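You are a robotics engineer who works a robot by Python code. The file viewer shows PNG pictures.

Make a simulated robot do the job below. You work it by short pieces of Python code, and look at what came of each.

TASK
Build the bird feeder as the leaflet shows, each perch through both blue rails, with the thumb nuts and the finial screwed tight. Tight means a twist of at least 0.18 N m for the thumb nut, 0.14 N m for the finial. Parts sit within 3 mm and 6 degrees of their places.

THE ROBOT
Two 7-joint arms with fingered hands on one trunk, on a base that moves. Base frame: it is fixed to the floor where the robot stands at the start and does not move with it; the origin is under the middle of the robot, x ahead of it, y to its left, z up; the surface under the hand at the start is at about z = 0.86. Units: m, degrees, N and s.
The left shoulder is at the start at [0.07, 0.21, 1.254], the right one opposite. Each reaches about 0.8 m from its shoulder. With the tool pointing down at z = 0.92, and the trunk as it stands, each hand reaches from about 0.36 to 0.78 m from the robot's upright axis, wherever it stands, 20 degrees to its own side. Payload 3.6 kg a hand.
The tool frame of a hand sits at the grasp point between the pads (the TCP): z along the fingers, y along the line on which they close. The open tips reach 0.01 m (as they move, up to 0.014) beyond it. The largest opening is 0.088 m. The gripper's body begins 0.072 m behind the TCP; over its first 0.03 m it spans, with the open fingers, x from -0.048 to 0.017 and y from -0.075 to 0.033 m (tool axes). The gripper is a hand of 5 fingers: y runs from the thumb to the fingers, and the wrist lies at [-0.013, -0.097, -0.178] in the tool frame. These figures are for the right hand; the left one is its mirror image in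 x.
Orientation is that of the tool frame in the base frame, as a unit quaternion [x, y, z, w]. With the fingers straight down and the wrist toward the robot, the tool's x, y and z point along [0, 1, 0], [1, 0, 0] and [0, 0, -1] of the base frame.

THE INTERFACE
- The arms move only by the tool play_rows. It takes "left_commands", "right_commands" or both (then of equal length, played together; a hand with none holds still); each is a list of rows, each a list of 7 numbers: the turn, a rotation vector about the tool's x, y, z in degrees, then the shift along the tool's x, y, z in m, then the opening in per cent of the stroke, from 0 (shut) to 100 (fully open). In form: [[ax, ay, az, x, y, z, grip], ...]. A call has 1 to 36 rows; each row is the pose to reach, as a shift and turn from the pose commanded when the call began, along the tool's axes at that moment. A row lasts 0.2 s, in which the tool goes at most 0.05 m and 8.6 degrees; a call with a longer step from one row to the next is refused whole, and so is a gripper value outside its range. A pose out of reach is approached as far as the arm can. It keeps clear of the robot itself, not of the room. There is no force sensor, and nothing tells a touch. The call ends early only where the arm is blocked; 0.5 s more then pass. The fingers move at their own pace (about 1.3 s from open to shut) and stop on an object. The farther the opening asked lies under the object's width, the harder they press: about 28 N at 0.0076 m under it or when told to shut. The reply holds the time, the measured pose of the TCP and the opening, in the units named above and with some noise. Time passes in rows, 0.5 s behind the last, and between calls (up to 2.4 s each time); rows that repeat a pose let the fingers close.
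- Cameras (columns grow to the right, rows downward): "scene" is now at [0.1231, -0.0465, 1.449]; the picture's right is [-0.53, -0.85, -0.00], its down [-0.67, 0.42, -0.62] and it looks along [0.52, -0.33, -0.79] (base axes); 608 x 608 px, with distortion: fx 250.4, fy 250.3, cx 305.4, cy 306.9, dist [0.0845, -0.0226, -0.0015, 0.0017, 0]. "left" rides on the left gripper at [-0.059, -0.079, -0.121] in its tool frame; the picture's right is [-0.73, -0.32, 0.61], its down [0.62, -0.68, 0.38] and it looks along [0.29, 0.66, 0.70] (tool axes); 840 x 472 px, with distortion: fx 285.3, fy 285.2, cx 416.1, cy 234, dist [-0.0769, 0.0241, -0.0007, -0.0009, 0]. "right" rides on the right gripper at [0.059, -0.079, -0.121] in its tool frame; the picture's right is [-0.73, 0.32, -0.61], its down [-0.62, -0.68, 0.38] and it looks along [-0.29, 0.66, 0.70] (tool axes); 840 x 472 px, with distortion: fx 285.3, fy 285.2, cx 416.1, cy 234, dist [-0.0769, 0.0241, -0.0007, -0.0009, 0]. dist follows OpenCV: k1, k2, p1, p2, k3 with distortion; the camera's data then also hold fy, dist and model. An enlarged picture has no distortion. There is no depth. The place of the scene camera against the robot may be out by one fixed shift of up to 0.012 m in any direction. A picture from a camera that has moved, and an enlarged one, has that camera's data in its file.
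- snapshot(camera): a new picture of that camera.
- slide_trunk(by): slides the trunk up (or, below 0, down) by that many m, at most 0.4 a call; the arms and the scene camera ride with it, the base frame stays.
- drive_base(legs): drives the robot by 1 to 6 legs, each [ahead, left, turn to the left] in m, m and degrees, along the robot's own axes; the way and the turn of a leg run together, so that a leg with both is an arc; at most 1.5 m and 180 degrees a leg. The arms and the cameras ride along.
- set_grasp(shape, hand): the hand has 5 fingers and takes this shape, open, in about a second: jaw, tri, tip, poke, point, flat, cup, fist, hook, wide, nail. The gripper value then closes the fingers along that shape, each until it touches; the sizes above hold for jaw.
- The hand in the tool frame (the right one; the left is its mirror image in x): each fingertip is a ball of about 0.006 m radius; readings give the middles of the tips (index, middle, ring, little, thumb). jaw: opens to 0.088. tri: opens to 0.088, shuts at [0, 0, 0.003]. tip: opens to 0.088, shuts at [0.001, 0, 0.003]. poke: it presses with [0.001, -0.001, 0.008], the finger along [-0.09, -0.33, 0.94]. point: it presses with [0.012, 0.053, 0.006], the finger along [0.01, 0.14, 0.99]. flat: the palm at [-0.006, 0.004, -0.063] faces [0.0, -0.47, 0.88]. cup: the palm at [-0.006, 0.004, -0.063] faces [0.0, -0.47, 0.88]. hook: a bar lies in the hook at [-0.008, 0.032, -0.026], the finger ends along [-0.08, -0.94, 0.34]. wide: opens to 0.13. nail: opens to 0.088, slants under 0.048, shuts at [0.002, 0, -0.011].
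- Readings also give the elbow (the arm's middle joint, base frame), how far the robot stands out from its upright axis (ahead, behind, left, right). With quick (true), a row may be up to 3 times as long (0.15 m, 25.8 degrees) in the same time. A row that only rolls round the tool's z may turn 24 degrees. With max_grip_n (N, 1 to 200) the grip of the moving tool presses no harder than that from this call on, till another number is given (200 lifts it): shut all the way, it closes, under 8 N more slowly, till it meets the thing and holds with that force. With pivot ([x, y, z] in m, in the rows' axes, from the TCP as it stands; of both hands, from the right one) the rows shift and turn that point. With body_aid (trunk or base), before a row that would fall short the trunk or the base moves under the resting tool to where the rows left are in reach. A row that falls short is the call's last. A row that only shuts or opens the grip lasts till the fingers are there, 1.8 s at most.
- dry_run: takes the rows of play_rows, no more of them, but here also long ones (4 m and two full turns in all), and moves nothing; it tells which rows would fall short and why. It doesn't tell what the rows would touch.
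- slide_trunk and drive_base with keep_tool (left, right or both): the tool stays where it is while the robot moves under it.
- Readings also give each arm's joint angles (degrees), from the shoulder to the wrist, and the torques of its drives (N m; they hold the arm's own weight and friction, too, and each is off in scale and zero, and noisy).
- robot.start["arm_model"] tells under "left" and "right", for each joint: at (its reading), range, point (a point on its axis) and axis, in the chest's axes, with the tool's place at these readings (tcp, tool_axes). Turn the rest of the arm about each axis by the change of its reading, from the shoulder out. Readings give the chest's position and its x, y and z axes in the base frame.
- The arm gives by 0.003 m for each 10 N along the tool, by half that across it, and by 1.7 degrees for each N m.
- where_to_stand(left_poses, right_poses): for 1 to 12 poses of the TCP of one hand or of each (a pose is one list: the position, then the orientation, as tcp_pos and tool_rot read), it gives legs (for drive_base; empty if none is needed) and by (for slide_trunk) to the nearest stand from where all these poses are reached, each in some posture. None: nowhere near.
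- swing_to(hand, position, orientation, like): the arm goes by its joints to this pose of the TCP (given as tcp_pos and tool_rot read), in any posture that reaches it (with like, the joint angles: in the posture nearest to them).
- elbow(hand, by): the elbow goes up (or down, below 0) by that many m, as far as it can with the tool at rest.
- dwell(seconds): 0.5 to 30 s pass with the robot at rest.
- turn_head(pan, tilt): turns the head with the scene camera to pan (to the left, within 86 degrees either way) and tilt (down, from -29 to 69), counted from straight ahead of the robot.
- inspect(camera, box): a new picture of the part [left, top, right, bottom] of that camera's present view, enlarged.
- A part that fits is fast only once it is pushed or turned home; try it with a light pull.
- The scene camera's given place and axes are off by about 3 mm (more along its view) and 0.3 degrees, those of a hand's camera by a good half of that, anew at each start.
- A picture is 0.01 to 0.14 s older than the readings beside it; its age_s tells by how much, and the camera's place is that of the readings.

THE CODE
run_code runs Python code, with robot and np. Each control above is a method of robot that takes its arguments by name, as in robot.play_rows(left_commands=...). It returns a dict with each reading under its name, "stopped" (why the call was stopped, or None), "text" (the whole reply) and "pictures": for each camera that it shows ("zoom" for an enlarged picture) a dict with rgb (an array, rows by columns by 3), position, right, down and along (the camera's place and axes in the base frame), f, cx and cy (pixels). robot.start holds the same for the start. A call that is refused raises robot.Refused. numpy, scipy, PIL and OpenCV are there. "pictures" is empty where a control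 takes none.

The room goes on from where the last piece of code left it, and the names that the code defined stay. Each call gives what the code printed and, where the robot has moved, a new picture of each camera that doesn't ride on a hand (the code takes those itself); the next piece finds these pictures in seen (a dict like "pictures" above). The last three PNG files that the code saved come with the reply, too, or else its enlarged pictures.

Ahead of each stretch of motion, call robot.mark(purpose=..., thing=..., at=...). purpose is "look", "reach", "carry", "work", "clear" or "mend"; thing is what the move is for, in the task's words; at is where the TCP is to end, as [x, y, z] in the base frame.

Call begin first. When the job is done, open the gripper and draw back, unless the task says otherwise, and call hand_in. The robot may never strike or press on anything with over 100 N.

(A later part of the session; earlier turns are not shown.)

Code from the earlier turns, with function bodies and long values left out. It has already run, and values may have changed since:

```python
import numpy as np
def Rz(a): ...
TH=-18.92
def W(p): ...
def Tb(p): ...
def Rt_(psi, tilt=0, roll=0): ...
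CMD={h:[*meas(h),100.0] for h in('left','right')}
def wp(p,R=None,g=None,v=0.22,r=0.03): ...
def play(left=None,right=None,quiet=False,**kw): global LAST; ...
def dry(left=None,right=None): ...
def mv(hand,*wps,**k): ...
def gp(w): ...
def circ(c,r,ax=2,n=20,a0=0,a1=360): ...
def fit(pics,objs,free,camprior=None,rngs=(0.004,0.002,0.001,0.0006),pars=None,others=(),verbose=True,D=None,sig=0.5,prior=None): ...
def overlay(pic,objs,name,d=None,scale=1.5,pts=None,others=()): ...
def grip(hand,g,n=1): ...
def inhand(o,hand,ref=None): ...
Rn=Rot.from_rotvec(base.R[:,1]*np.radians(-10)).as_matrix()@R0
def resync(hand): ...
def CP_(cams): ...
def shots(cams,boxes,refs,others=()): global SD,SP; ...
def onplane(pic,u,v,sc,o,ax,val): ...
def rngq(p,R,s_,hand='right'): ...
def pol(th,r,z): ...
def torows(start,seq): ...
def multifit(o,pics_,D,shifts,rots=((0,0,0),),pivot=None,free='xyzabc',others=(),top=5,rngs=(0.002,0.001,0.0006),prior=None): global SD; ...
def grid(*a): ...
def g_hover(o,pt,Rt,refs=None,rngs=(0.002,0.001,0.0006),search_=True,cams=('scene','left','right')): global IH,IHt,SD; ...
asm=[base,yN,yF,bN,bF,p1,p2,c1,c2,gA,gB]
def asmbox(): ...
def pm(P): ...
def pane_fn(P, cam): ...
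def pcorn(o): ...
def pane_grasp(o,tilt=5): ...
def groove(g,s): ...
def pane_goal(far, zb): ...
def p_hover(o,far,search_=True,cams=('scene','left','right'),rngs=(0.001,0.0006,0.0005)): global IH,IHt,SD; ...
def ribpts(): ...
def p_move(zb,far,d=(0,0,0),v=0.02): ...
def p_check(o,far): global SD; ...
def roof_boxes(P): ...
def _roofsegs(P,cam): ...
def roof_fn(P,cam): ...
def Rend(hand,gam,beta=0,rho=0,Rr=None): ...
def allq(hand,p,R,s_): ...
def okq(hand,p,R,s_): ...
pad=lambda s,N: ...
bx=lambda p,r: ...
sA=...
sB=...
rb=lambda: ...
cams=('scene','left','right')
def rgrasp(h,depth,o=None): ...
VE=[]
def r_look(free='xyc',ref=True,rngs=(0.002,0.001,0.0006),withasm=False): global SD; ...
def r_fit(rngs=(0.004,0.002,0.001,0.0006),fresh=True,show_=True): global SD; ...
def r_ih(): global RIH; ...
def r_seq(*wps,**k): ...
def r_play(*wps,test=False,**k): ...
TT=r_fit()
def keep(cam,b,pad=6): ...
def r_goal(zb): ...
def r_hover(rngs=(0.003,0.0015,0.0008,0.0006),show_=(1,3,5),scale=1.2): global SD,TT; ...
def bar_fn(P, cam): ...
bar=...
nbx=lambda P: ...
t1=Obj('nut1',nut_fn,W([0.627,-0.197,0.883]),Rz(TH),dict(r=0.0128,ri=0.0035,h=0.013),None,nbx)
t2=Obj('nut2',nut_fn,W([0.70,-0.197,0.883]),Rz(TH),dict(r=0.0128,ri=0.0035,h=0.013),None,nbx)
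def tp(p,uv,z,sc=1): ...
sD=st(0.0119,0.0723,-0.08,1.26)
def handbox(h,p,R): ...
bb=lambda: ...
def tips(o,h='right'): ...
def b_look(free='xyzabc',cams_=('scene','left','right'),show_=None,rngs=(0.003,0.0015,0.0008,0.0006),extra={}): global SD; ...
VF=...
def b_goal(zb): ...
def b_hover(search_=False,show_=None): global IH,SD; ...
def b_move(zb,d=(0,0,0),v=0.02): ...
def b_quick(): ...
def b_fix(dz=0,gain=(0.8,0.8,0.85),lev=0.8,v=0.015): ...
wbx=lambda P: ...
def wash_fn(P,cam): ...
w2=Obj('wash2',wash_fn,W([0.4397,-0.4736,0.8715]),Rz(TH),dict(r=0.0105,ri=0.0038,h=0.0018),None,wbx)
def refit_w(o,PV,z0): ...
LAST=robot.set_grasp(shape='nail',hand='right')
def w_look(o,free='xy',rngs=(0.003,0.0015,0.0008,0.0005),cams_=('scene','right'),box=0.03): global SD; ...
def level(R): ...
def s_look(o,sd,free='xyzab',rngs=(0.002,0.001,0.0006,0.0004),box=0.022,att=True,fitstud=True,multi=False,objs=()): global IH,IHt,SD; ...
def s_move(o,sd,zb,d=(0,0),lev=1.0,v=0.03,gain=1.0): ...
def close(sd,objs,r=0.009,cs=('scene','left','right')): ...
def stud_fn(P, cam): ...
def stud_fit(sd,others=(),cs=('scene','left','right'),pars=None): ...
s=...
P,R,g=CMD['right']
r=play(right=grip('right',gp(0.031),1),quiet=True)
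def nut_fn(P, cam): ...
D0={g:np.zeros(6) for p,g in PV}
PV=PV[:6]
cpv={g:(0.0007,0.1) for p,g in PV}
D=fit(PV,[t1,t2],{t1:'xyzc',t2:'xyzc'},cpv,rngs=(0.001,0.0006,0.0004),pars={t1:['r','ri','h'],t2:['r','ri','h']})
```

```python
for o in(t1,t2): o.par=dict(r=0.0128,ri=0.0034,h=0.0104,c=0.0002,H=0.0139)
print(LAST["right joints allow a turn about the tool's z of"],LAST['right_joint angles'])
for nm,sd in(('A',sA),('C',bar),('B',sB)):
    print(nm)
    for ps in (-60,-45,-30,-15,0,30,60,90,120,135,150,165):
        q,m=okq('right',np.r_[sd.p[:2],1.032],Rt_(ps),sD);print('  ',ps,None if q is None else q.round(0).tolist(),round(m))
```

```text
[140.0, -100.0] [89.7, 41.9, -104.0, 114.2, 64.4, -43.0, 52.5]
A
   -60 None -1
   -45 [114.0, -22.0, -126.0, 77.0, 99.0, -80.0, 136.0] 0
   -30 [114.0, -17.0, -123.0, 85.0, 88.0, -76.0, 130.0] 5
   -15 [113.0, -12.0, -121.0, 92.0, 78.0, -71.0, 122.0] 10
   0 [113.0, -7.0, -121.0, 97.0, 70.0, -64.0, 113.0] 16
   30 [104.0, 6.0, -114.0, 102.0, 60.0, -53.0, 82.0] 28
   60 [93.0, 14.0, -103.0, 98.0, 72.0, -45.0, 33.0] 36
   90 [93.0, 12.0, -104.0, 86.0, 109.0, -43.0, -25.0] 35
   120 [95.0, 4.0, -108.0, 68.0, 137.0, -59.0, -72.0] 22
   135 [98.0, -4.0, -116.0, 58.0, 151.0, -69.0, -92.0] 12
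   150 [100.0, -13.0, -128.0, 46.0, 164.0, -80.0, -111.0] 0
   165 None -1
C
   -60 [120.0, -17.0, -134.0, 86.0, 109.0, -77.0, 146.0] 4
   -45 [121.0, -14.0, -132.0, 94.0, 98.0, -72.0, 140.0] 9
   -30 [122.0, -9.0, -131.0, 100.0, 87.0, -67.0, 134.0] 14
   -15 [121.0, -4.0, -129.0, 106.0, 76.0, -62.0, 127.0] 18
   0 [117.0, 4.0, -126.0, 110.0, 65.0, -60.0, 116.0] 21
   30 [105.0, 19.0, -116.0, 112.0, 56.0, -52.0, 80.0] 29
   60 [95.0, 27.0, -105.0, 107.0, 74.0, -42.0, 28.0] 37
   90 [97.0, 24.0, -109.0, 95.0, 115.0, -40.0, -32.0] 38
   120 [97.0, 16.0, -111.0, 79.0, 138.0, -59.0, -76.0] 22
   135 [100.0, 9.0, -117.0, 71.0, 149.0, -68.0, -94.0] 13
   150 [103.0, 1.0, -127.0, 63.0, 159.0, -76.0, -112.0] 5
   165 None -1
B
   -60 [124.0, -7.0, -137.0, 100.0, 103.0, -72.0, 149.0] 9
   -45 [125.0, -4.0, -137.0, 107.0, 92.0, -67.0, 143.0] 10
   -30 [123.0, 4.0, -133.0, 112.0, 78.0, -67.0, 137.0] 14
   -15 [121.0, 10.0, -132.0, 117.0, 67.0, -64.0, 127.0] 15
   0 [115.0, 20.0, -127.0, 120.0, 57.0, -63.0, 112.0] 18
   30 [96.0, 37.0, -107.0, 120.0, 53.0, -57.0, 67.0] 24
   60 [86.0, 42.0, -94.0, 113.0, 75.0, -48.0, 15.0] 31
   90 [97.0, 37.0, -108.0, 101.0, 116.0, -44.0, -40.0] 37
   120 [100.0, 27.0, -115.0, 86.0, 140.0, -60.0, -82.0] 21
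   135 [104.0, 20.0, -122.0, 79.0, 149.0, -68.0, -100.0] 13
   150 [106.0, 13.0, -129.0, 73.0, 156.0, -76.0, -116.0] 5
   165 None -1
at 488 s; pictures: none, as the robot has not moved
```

```python
resync('right');P,R,g=CMD['right'];Rn=Rt_(38.6)
s=mv('right',wp(P+[0,0,0.045],v=0.12,r=0.025),wp(W([0.56,-0.15,1.05]),Rn,r=0.07),wp(t1.p+[0,0,0.035],Rn,gp(0.05)))
r=dry(right=s);print(len(s),[Tb(p).round(3).tolist() for p,_,_ in s[::2]],[handbox('right',p,R)[-2].round(2).tolist() for p,R,_ in s[::3]])
robot.mark(purpose="reach",thing="thumb nut",at=[float(x) for x in t1.p+[0,0,-0.0025]])
if 'every row is in reach' in r['text']:
    r=play(right=s,quiet=True);LAST=robot.set_grasp(shape='tri',hand='right');CMD['right'][2]=100
    x=w_look(t1,free='xyc',box=0.05);print('nut in true tool',(TT['right'][1].T@(t1.p-TT['right'][0])*1000).round(2))
```

```text
Traceback (most recent call last):
  File "code263", line 1, in <module>
    resync('right');P,R,g=CMD['right'];Rn=Rt_(38.6)
    ~~~~~~^^^^^^^^^
  File "code74", line 3, in resync
    pic=[p for p,g in SP if g==hand][0];p,R=truetool(hand,pic,SD[hand]);CMD[hand][0]=p;CMD[hand][1]=R
                                                              ~~^^^^^^
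KeyError: 'right'
at 488 s; pictures: none, as the robot has not moved
```

```python
shots(cams,{c:[asmbox()] for c in cams},asm)
resync('right');P,R,g=CMD['right'];Rn=Rt_(38.6)
s=mv('right',wp(P+[0,0,0.045],v=0.12,r=0.025),wp(W([0.56,-0.15,1.05]),Rn,r=0.07),wp(t1.p+[0,0,0.035],Rn,gp(0.05)))
r=dry(right=s);print(len(s),[Tb(p).round(3).tolist() for p,_,_ in s[::2]],[handbox('right',p,R)[-2].round(2).tolist() for p,R,_ in s[::3]])
robot.mark(purpose="reach",thing="thumb nut",at=[float(x) for x in t1.p+[0,0,-0.0025]])
if 'every row is in reach' in r['text']:
    r=play(right=s,quiet=True);LAST=robot.set_grasp(shape='tri',hand='right');CMD['right'][2]=100
    x=w_look(t1,free='xyc',box=0.05);print('nut in true tool',(TT['right'][1].T@(t1.p-TT['right'][0])*1000).round(2))
```

```text
every row is in reach
right fingertips at the last pose, as now bent (base frame): [[0.549, -0.383, 0.928], [0.528, -0.399, 0.958], [0.53, -0.413, 0.965], [0.531, -0.422, 0.971], [0.507, -0.398, 0.929]]
11 [[0.487, 0.037, 1.025], [0.499, 0.006, 1.056], [0.531, -0.076, 1.053], [0.568, -0.149, 1.027], [0.606, -0.184, 0.957], [0.626, -0.199, 0.918]] [[0.41, 0.02, 1.16], [0.43, -0.05, 1.18], [0.47, -0.15, 1.15], [0.52, -0.2, 1.05]]
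nut1 T[ 0.6254 -0.199   0.8835] yaw -21.03 ry 0.00 rx 0.00
true-cmd [ 1.07 -2.34 -1.97] tips (T) from nut1 [[34.7, 34.0, 30.5], [41.6, 20.2, 30.3], [9.4, -22.6, 80.4], [14.6, -29.7, 84.7], [-37.8, -34.0, 32.1]]
nut in true tool [ 2.59  0.23 33.04]
at 492 s; pictures: scene, z1.png, z2.png
```

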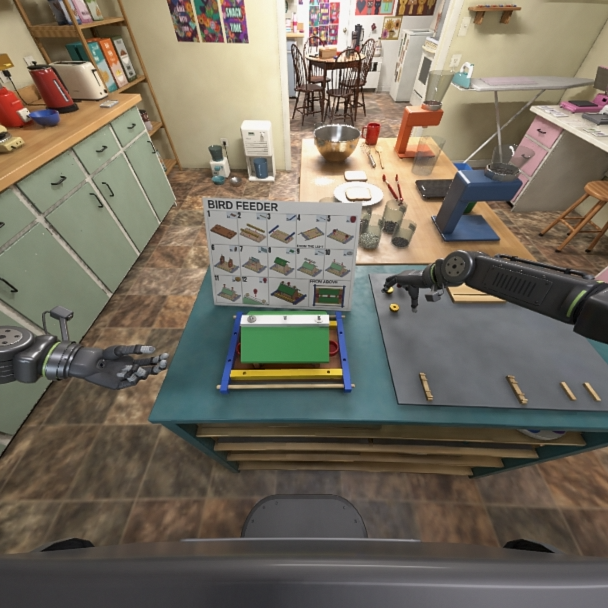

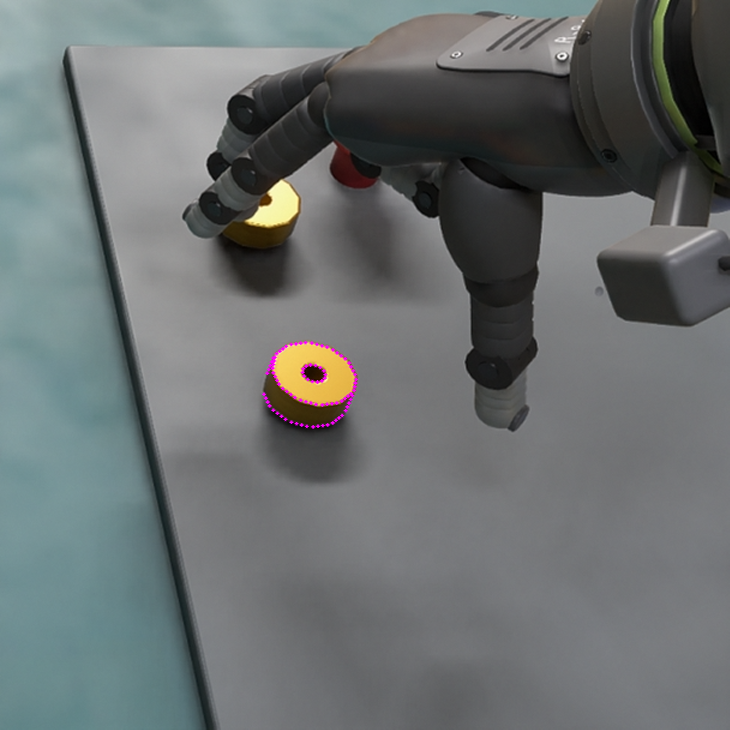

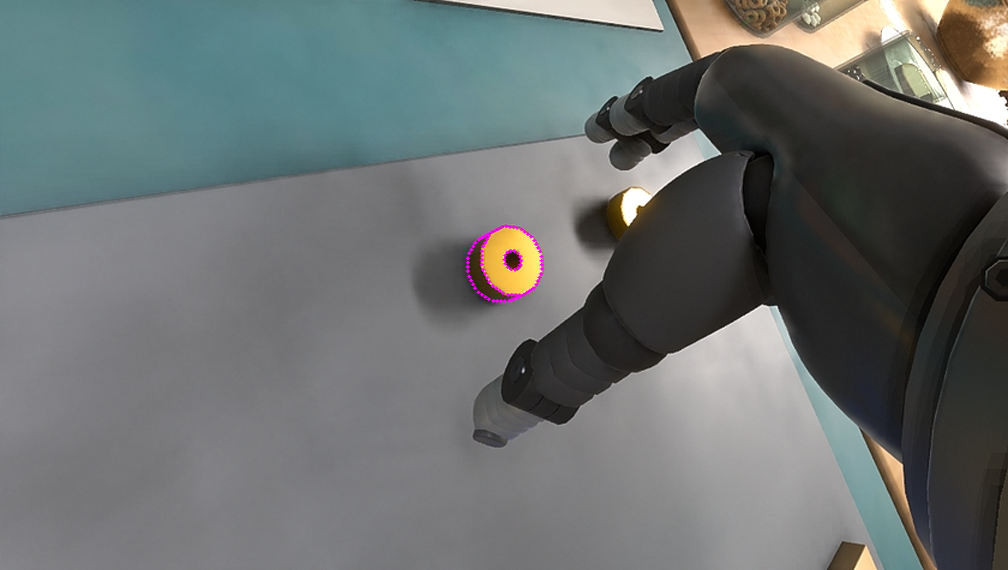

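```python
def goto_rel(o,t,g=None,v=0.05,f=0.5):
    # bring o's origin to t in the true tool frame
    p,Rt=TT['right'];d=o.p-(p+Rt@np.array(t));P,R,_=CMD['right']
    return play(right=mv('right',wp(P+d*[1,1,f],R,g,v=v,r=0.003),wp(P+d,R,g,v=v*0.7)),quiet=True)
goto_rel(t1,[0,-0.0008,-0.0022],gp(0.038));x=w_look(t1,free='xyc',box=0.028);print('nut in true tool',(TT['right'][1].T@(t1.p-TT['right'][0])*1000).round(2),LAST['right_opening'])
```

```text
nut1 T[ 0.6253 -0.199   0.8835] yaw -21.50 ry 0.00 rx 0.00
true-cmd [ 0.92  0.08 -1.24] tips (T) from nut1 [[15.3, 23.2, -3.9], [23.3, 13.1, -4.6], [8.5, -17.4, 45.9], [13.7, -24.5, 50.2], [-18.6, -13.0, -3.9]]
nut in true tool [-1.89 -2.34 -1.48] 0.0367
at 494 s; pictures: scene, z1.png, z2.png
```

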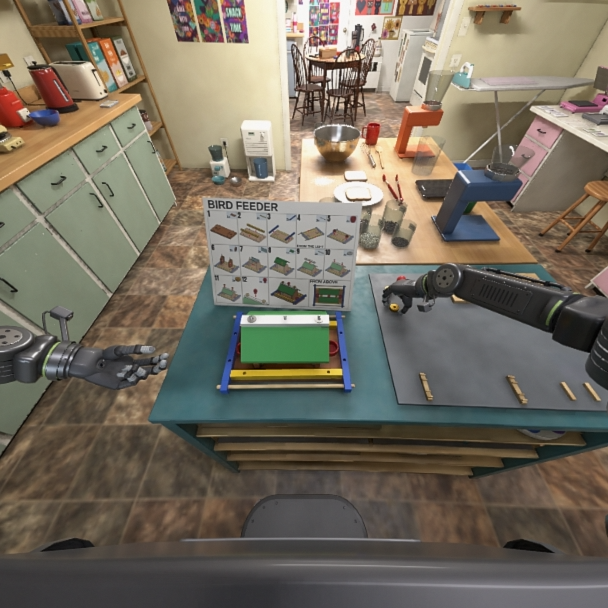

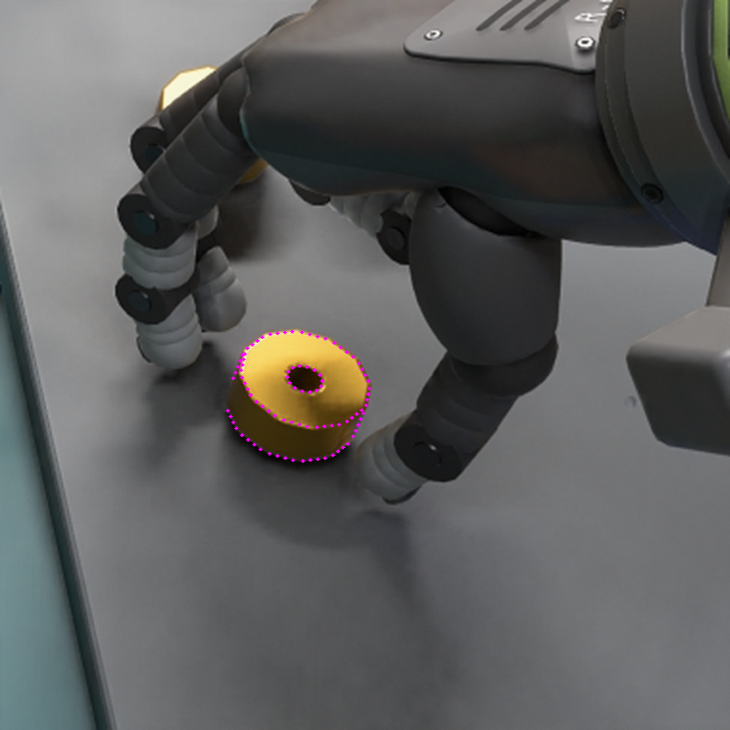

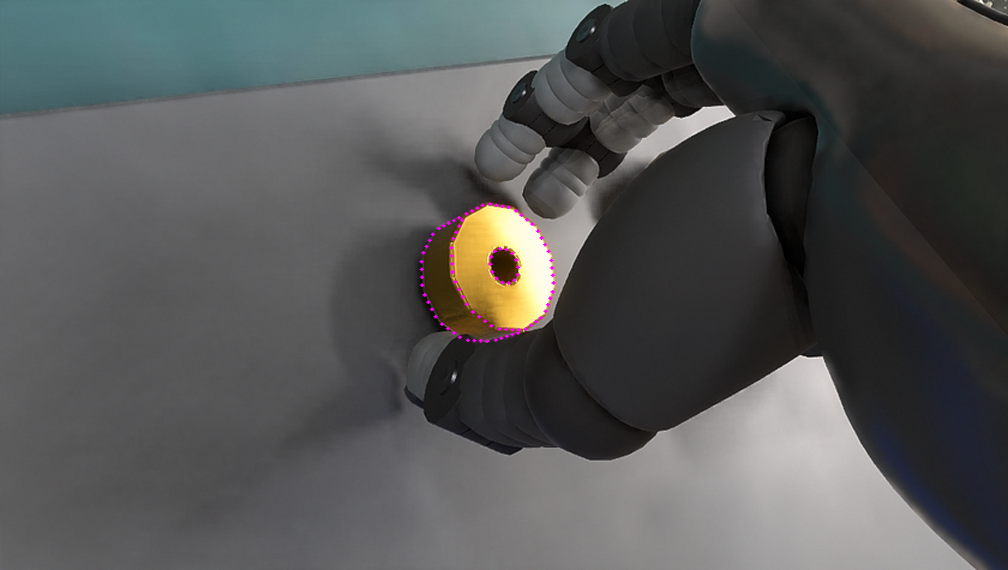

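```python
p,Rt=TT['right'];d=t1.p-(p+Rt@np.array([-0.0005,-0.001,-0.0024]));P,R,_=CMD['right']
play(right=mv('right',wp(P+d*0.85,v=0.02)),quiet=True)
r=play(right=grip('right',0,1),max_grip_n=5);print(LAST['right_fingertips'])
x=w_look(t1,free='xyzabc',box=0.028);IH=inhand(t1,'right');IHt=inhand(t1,'right',ref=TT['right'])
```

```text
t 495.8 stopped: None
  right T [ 0.6268 -0.197   0.8828] err mm [2.  0.8 0.3] deg [ 0.11 -0.03  0.27] open 0.0197 q [73.1, 45.8, -99.6, 65.7, 108.6, -31.2, -32.3] tq [20.27, 3.08, 3.81, 0.1, 0.11, 0.26, 0.06]
[[0.007, 0.0141, 0.0035], [-0.0068, 0.0153, 0.0027], [-0.0213, -0.0051, -0.0488], [-0.0318, -0.0076, -0.0535], [0.0003, -0.017, 0.0018]]
nut1 T[ 0.626  -0.1996  0.8828] yaw -22.98 ry -1.33 rx 0.57
true-cmd [ 1.39 -0.18 -0.57] tips (T) from nut1 [[6.8, 15.9, -4.4], [16.4, 5.9, -3.6], [9.5, -18.2, 47.9], [14.1, -27.9, 52.6], [-13.2, -8.8, -2.8]]
nut1 in hand [-2.2 -0.2 -0.4] [-61.58  -1.33   0.57]
nut1 in hand [-1.1 -1.2 -0.9] [-61.74  -1.22   0.54]
at 496 s; pictures: scene, z1.png, z2.png
```

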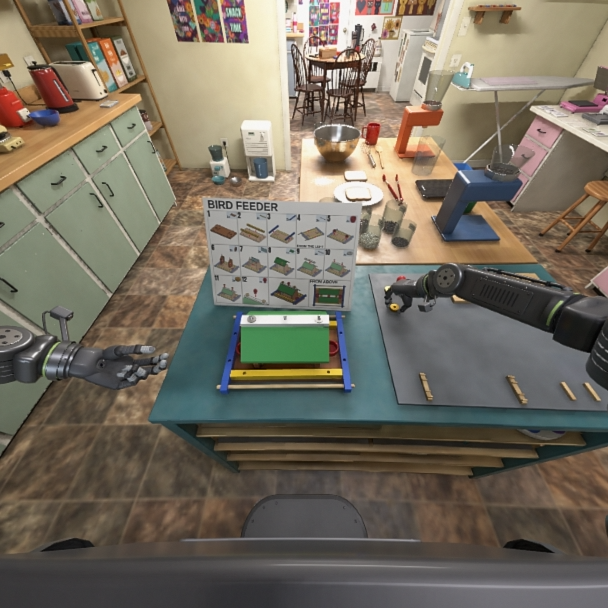

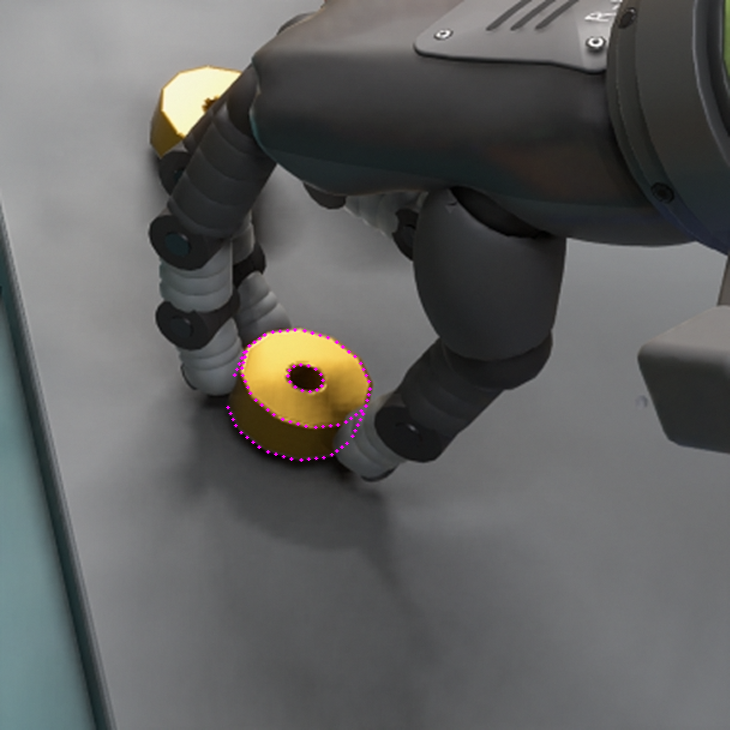

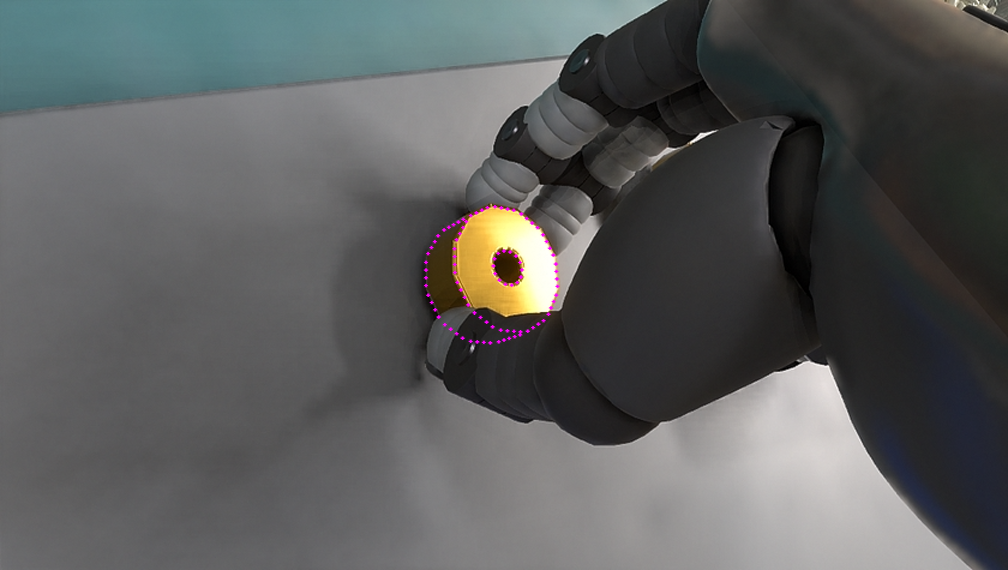

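```python
robot.mark(purpose="carry",thing="thumb nut",at=[float(x) for x in sA.p+[0,0,0.012]])
P,R,g=CMD['right'];Rh=Rt_(126);Pg=sA.p+[0,0,0.008+0.0139]-Rh@IH[0]
s=mv('right',wp(P+[0,0,0.04],v=0.1,r=0.02),wp(W([0.52,-0.12,1.07]),Rt_(75),v=0.2,r=0.08),wp(Pg+[0,0,0.02],Rh,v=0.18,r=0.015),wp(Pg,v=0.05),acc=0.4)
r=dry(right=s);print(len(s),[Tb(p).round(3).tolist() for p,_,_ in s[::2]])
if 'every row is in reach' in r['text']: r=play(right=s);print(LAST['right_fingertips'],LAST["right joints allow a turn about the tool's z of"]);e=s_look(t1,sA,free='xyzabc',multi=True,box=0.024)
```

```text
every row is in reach
right fingertips at the last pose, as now bent (base frame): [[0.505, 0.031, 1.046], [0.518, 0.036, 1.046], [0.538, 0.02, 1.098], [0.548, 0.022, 1.102], [0.521, 0.003, 1.047]]
19 [[0.625, -0.198, 0.892], [0.619, -0.193, 0.93], [0.581, -0.165, 0.984], [0.541, -0.13, 1.039], [0.516, -0.072, 1.067], [0.506, -0.003, 1.07], [0.497, 0.067, 1.07], [0.488, 0.137, 1.07], [0.483, 0.182, 1.066], [0.482, 0.186, 1.049]]
t 500.6 stopped: None
  right T [0.4824 0.1862 1.0482] err mm [ 0.3  0.5 -1.3] deg [ 0.15 -0.05  0.06] open 0.0184 q [88.3, 4.4, -93.2, 66.9, 124.5, -71.1, -71.0] tq [22.66, 0.31, 3.99, 0.18, 0.27, 0.16, 0.09]
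[[0.0081, 0.0143, 0.0029], [-0.0068, 0.0153, 0.0027], [-0.0209, -0.0033, -0.054], [-0.0308, -0.0048, -0.0581], [0.0006, -0.0166, 0.0031]] [60.0, -20.0]
nut1 T[0.4834 0.185  1.0509] yaw 63.65 ry 0.09 rx -0.21 scores [179, 174, 176, 181, 168]
nut1 T[0.4834 0.185  1.0509] yaw 63.65 ry 0.19 rx -0.35
nut1 in hand [-0.6 -1.3 -1.4] [-62.35   0.19  -0.35]
ERR bottom centre - stud tip [-0.57 -1.82  9.03] tilt 0.4 true-cmd [-0.27  0.   -0.15]
at 501 s; pictures: scene, z1.png, z2.png, z3.png
```

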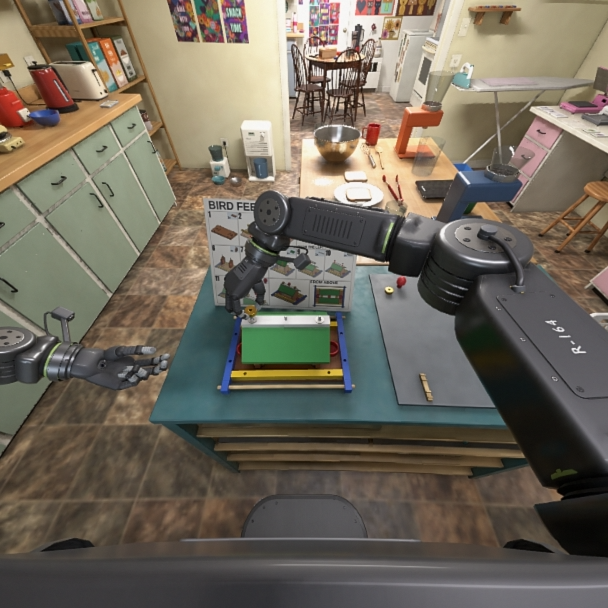

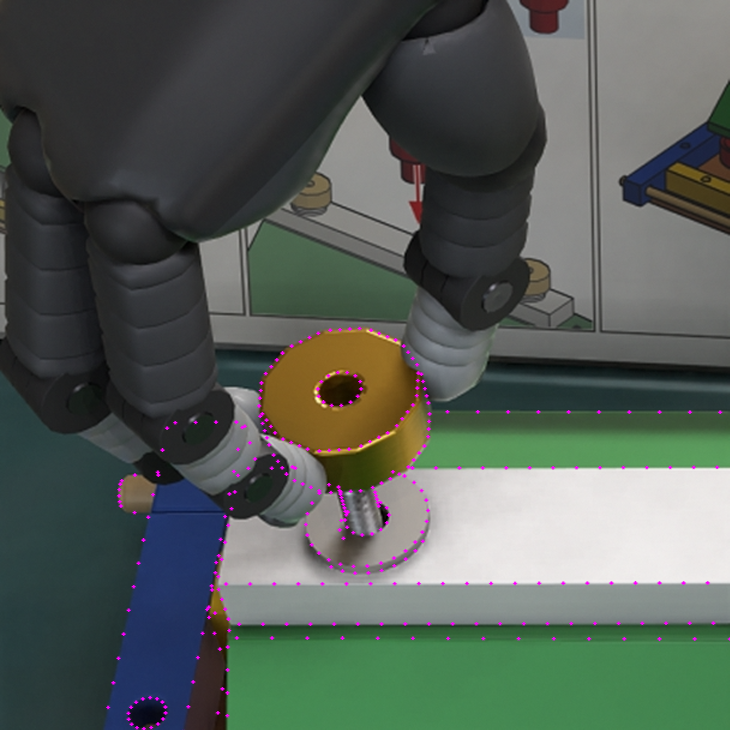

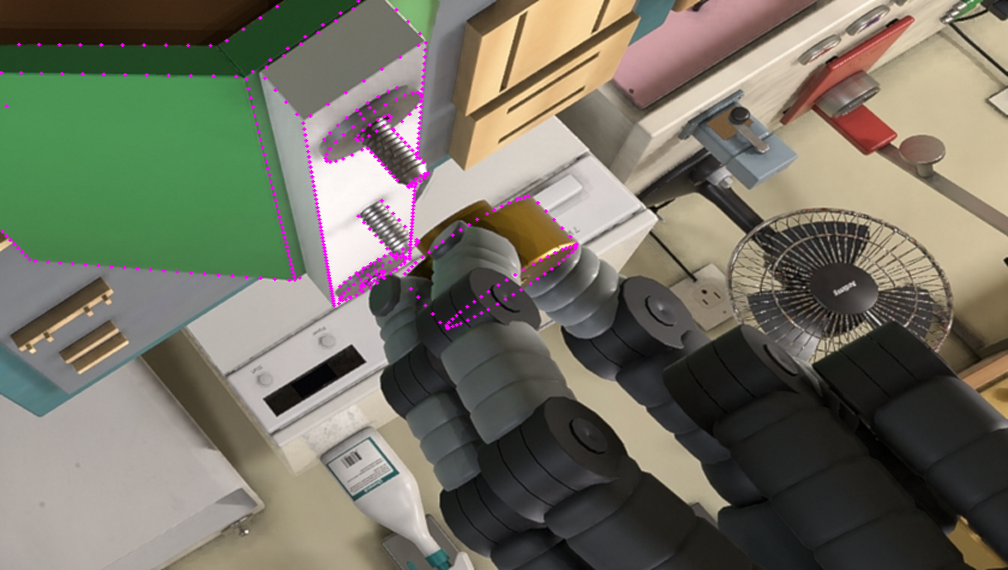

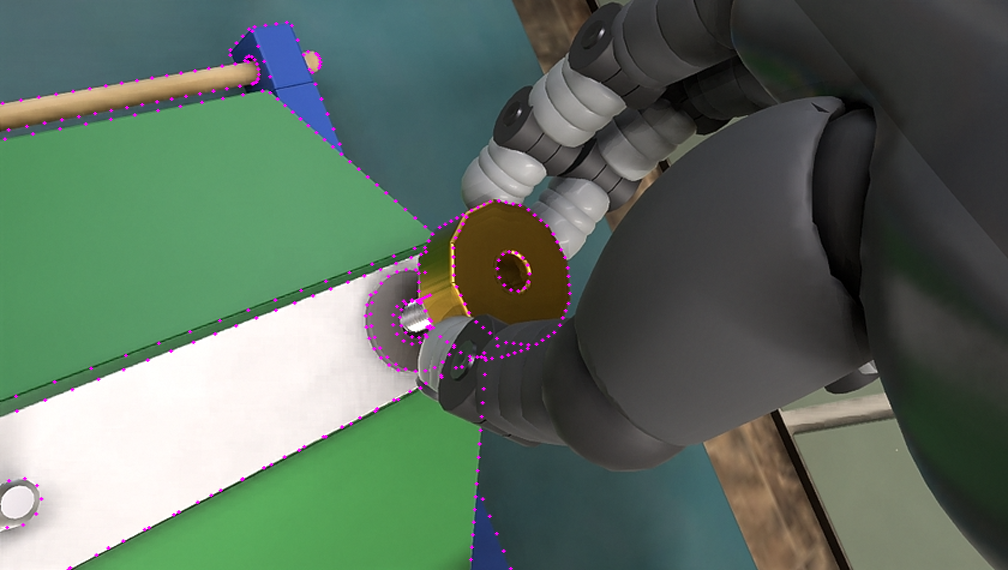

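```python
s_move(t1,sA,0.001,lev=0.0,gain=0.85,v=0.02);e=s_look(t1,sA,free='xyzabc',box=0.024);CL=close(sA,[t1],r=0.016)
```

```text
3 rows None
nut1 T[0.4831 0.1861 1.0431] yaw 64.09 ry 0.14 rx -0.31
nut1 in hand [ 0.3 -1.2 -1.7] [-61.91   0.14  -0.31]
ERR bottom centre - stud tip [-0.84 -0.72  1.26] tilt 0.3 true-cmd [-1.03 -0.38  0.01]
at 502 s; pictures: scene, z1.png, z2.png, z3.png
```

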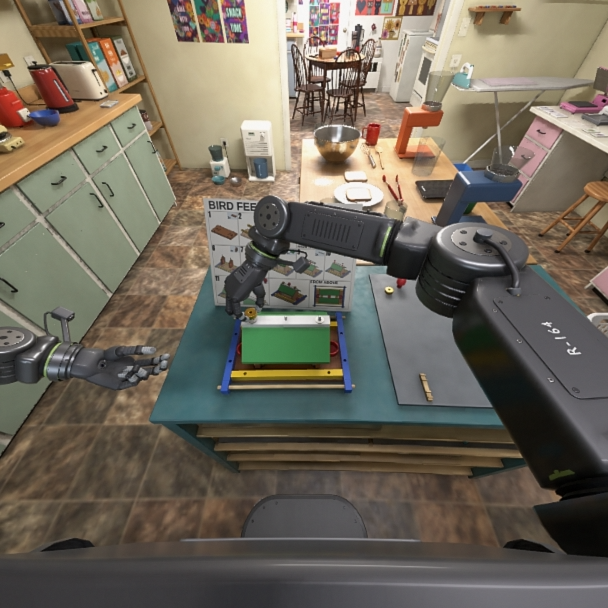

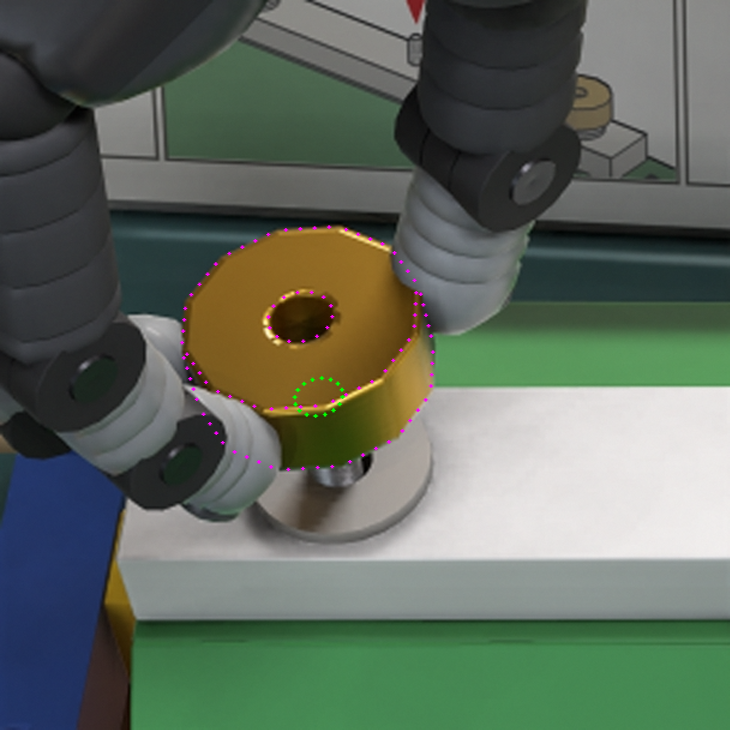

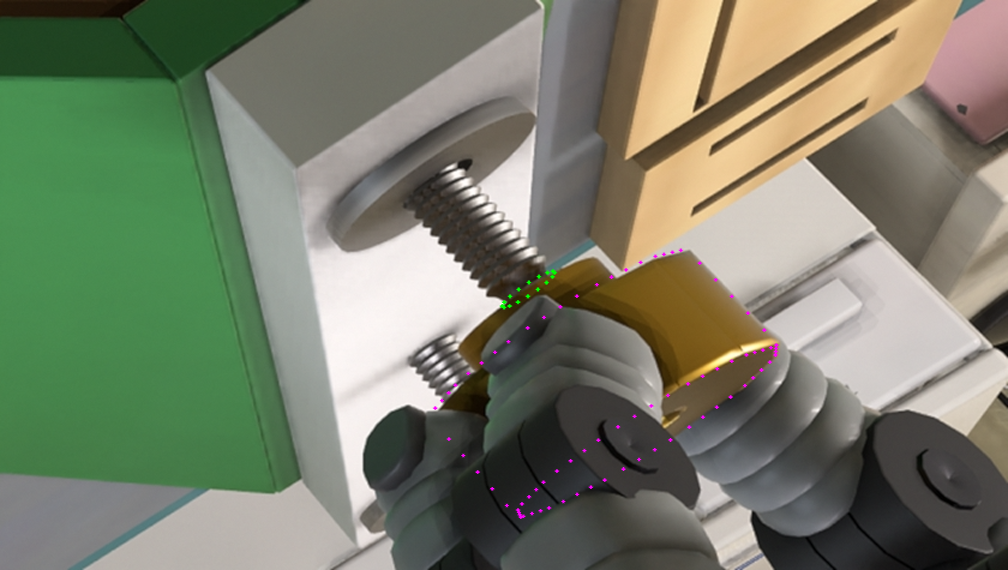

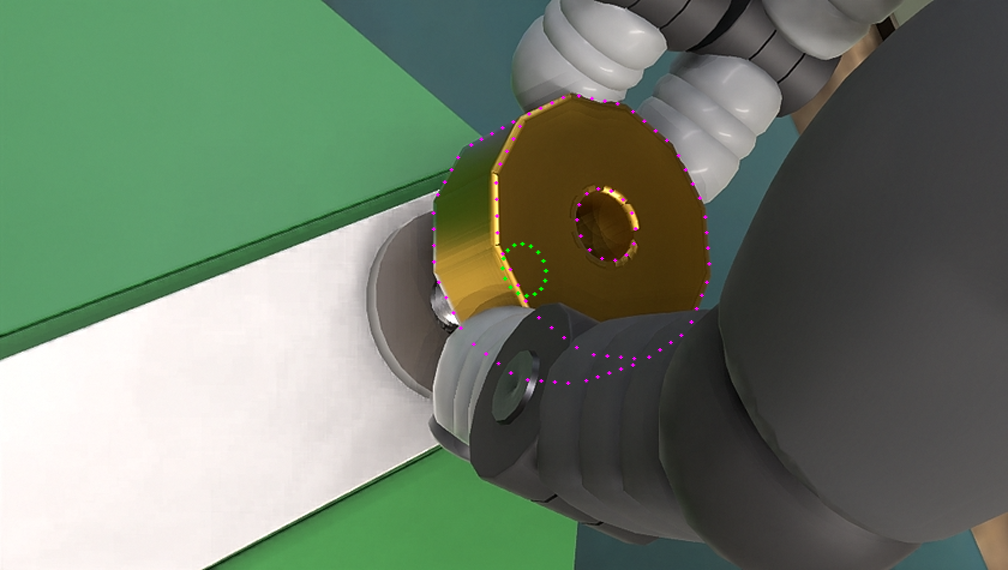

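```python
s_move(t1,sA,0.0007,lev=0.0,gain=0.9,v=0.01);e=s_look(t1,sA,free='xyzabc',box=0.024);tq0=np.array(LAST['right_joint torques']);print(tq0)
```

```text
1 rows None
nut1 T[0.4833 0.1862 1.0422] yaw 63.75 ry 0.00 rx -0.45
nut1 in hand [ 1.  -1.3 -1.3] [-62.25   0.    -0.45]
ERR bottom centre - stud tip [-0.63 -0.57  0.39] tilt 0.5 true-cmd [-1.59 -0.7  -0.51]
[21.25 -0.79  4.14 -0.26  0.28  0.11 -0.05]
at 502 s; pictures: scene, z1.png, z2.png, z3.png
```

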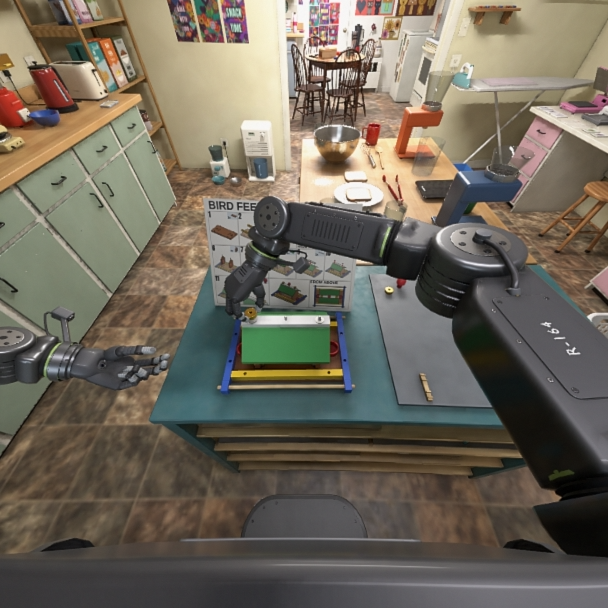

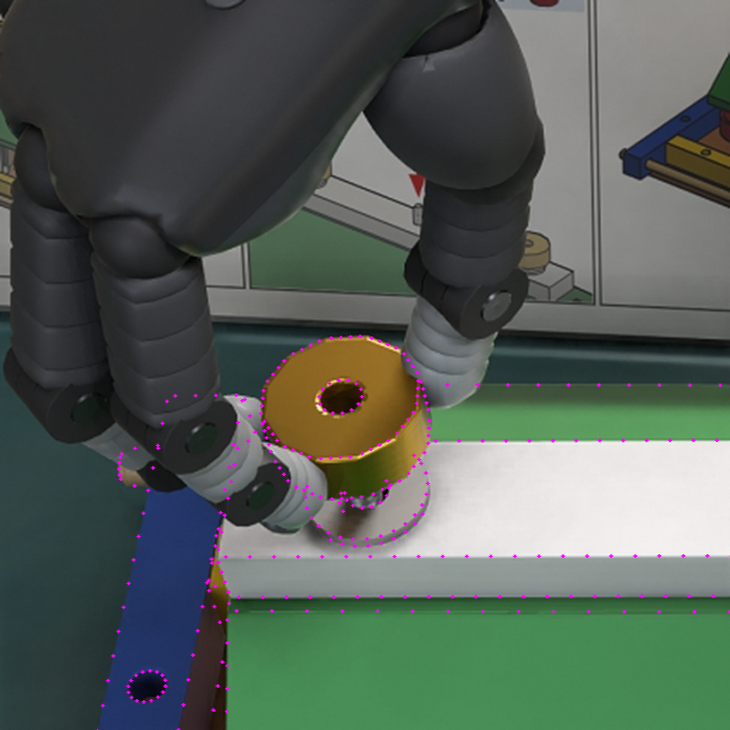

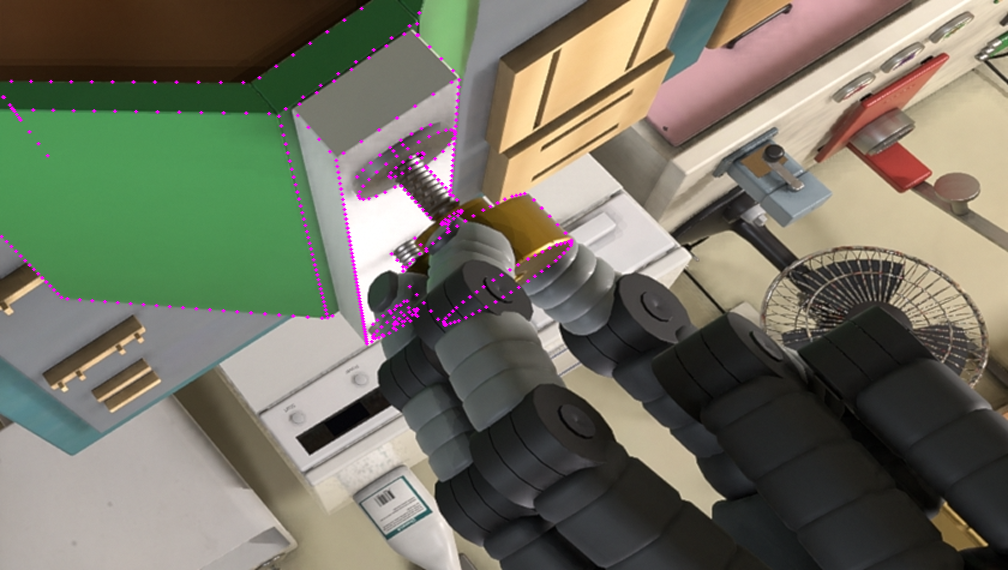

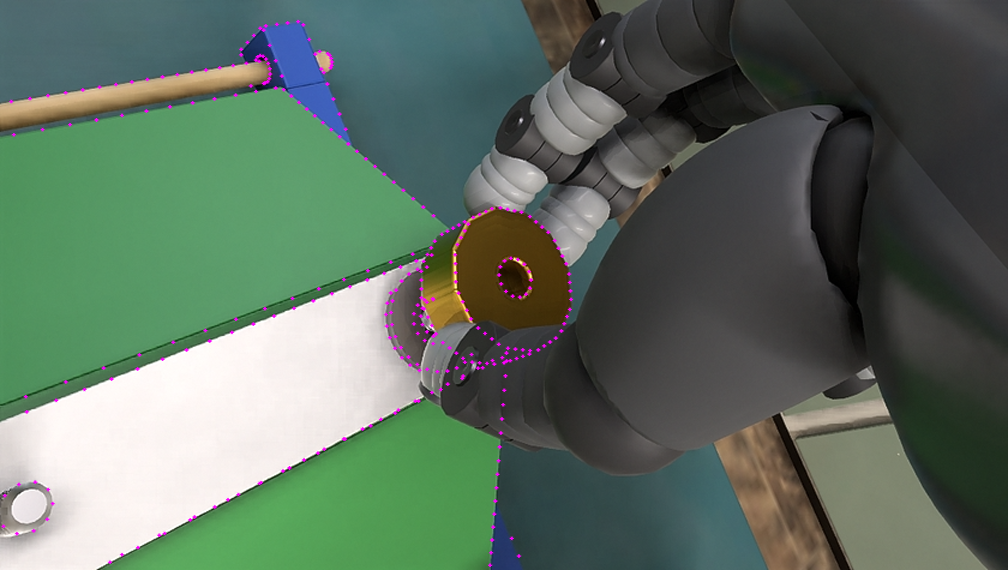

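```python
P,R,g=CMD['right'];d=W([0.00055,0.0005,0])
r=play(right=mv('right',wp(P+d+[0,0,-0.0002],v=0.005,r=0.0002),wp(P+d+[0,0,-0.003],v=0.008)),quiet=True);e=s_look(t1,sA,free='xyzabc',box=0.024);print(np.array(LAST['right_joint torques'])-tq0,IHt[0])
```

```text
nut1 T[0.4841 0.1866 1.0397] yaw 63.44 ry 0.10 rx -0.26
nut1 in hand [ 0.9 -1.5 -1.9] [-62.56   0.1   -0.26]
ERR bottom centre - stud tip [ 0.16 -0.16 -2.1 ] tilt 0.3 true-cmd [-1.35 -0.83  0.05]
[-0.14 -0.04 -0.06 -0.03 -0.02  0.01  0.01] [-0.0007 -0.0016 -0.0018]
at 503 s; pictures: scene, z1.png, z2.png, z3.png
```

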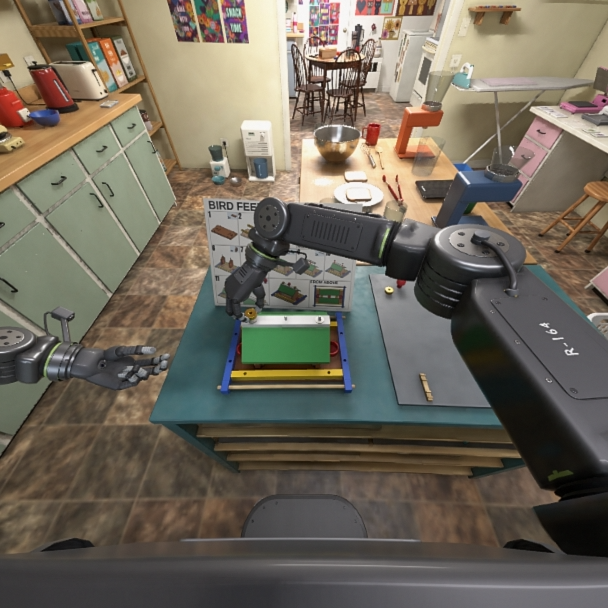

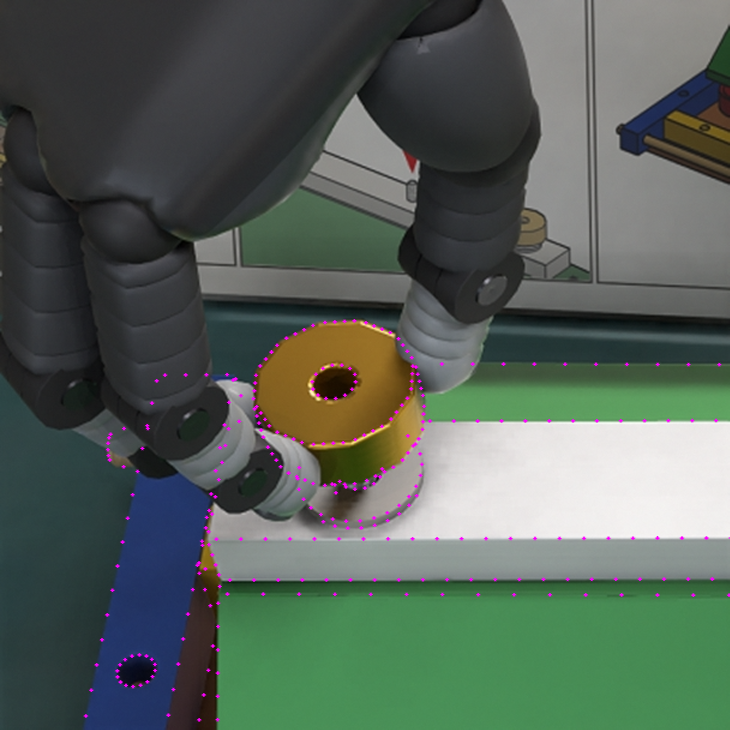

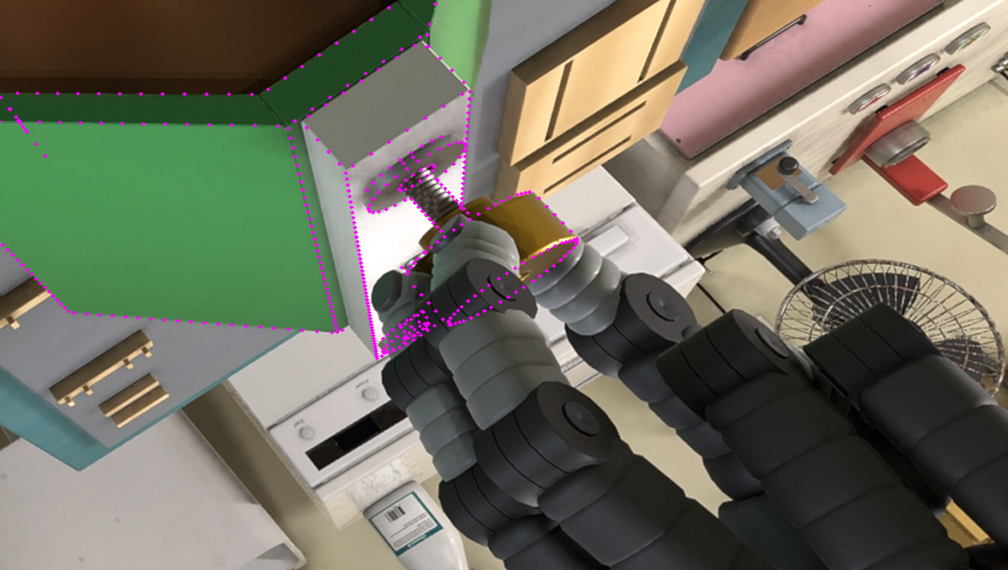

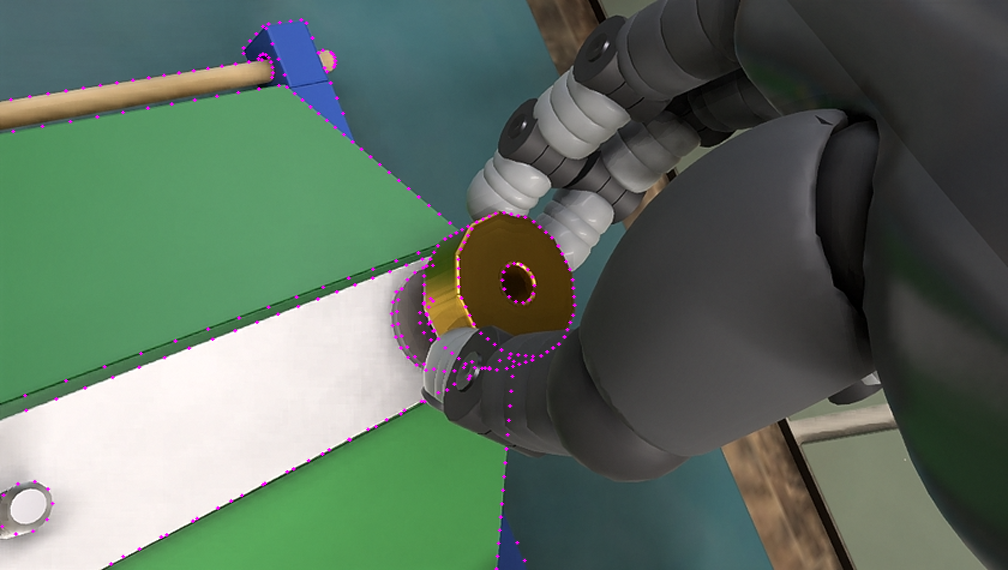

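```python
P,R,g=CMD['right']
r=play(right=mv('right',wp(P+[0,0,-0.003],v=0.008)),quiet=True);e=s_look(t1,sA,free='xyzabc',box=0.024);print(np.array(LAST['right_joint torques'])-tq0,IHt[0])
```

```text
nut1 T[0.484  0.1864 1.036 ] yaw 63.31 ry -0.02 rx -0.12
nut1 in hand [ 1.1 -1.6 -1.1] [-62.69  -0.02  -0.12]
ERR bottom centre - stud tip [ 0.03 -0.37 -5.82] tilt 0.1 true-cmd [-1.43 -1.15 -0.64]
[ 0.24 -0.08  0.04  0.    0.02 -0.1   0.  ] [-0.0007 -0.0015 -0.0018]
at 504 s; pictures: scene, z1.png, z2.png, z3.png
```

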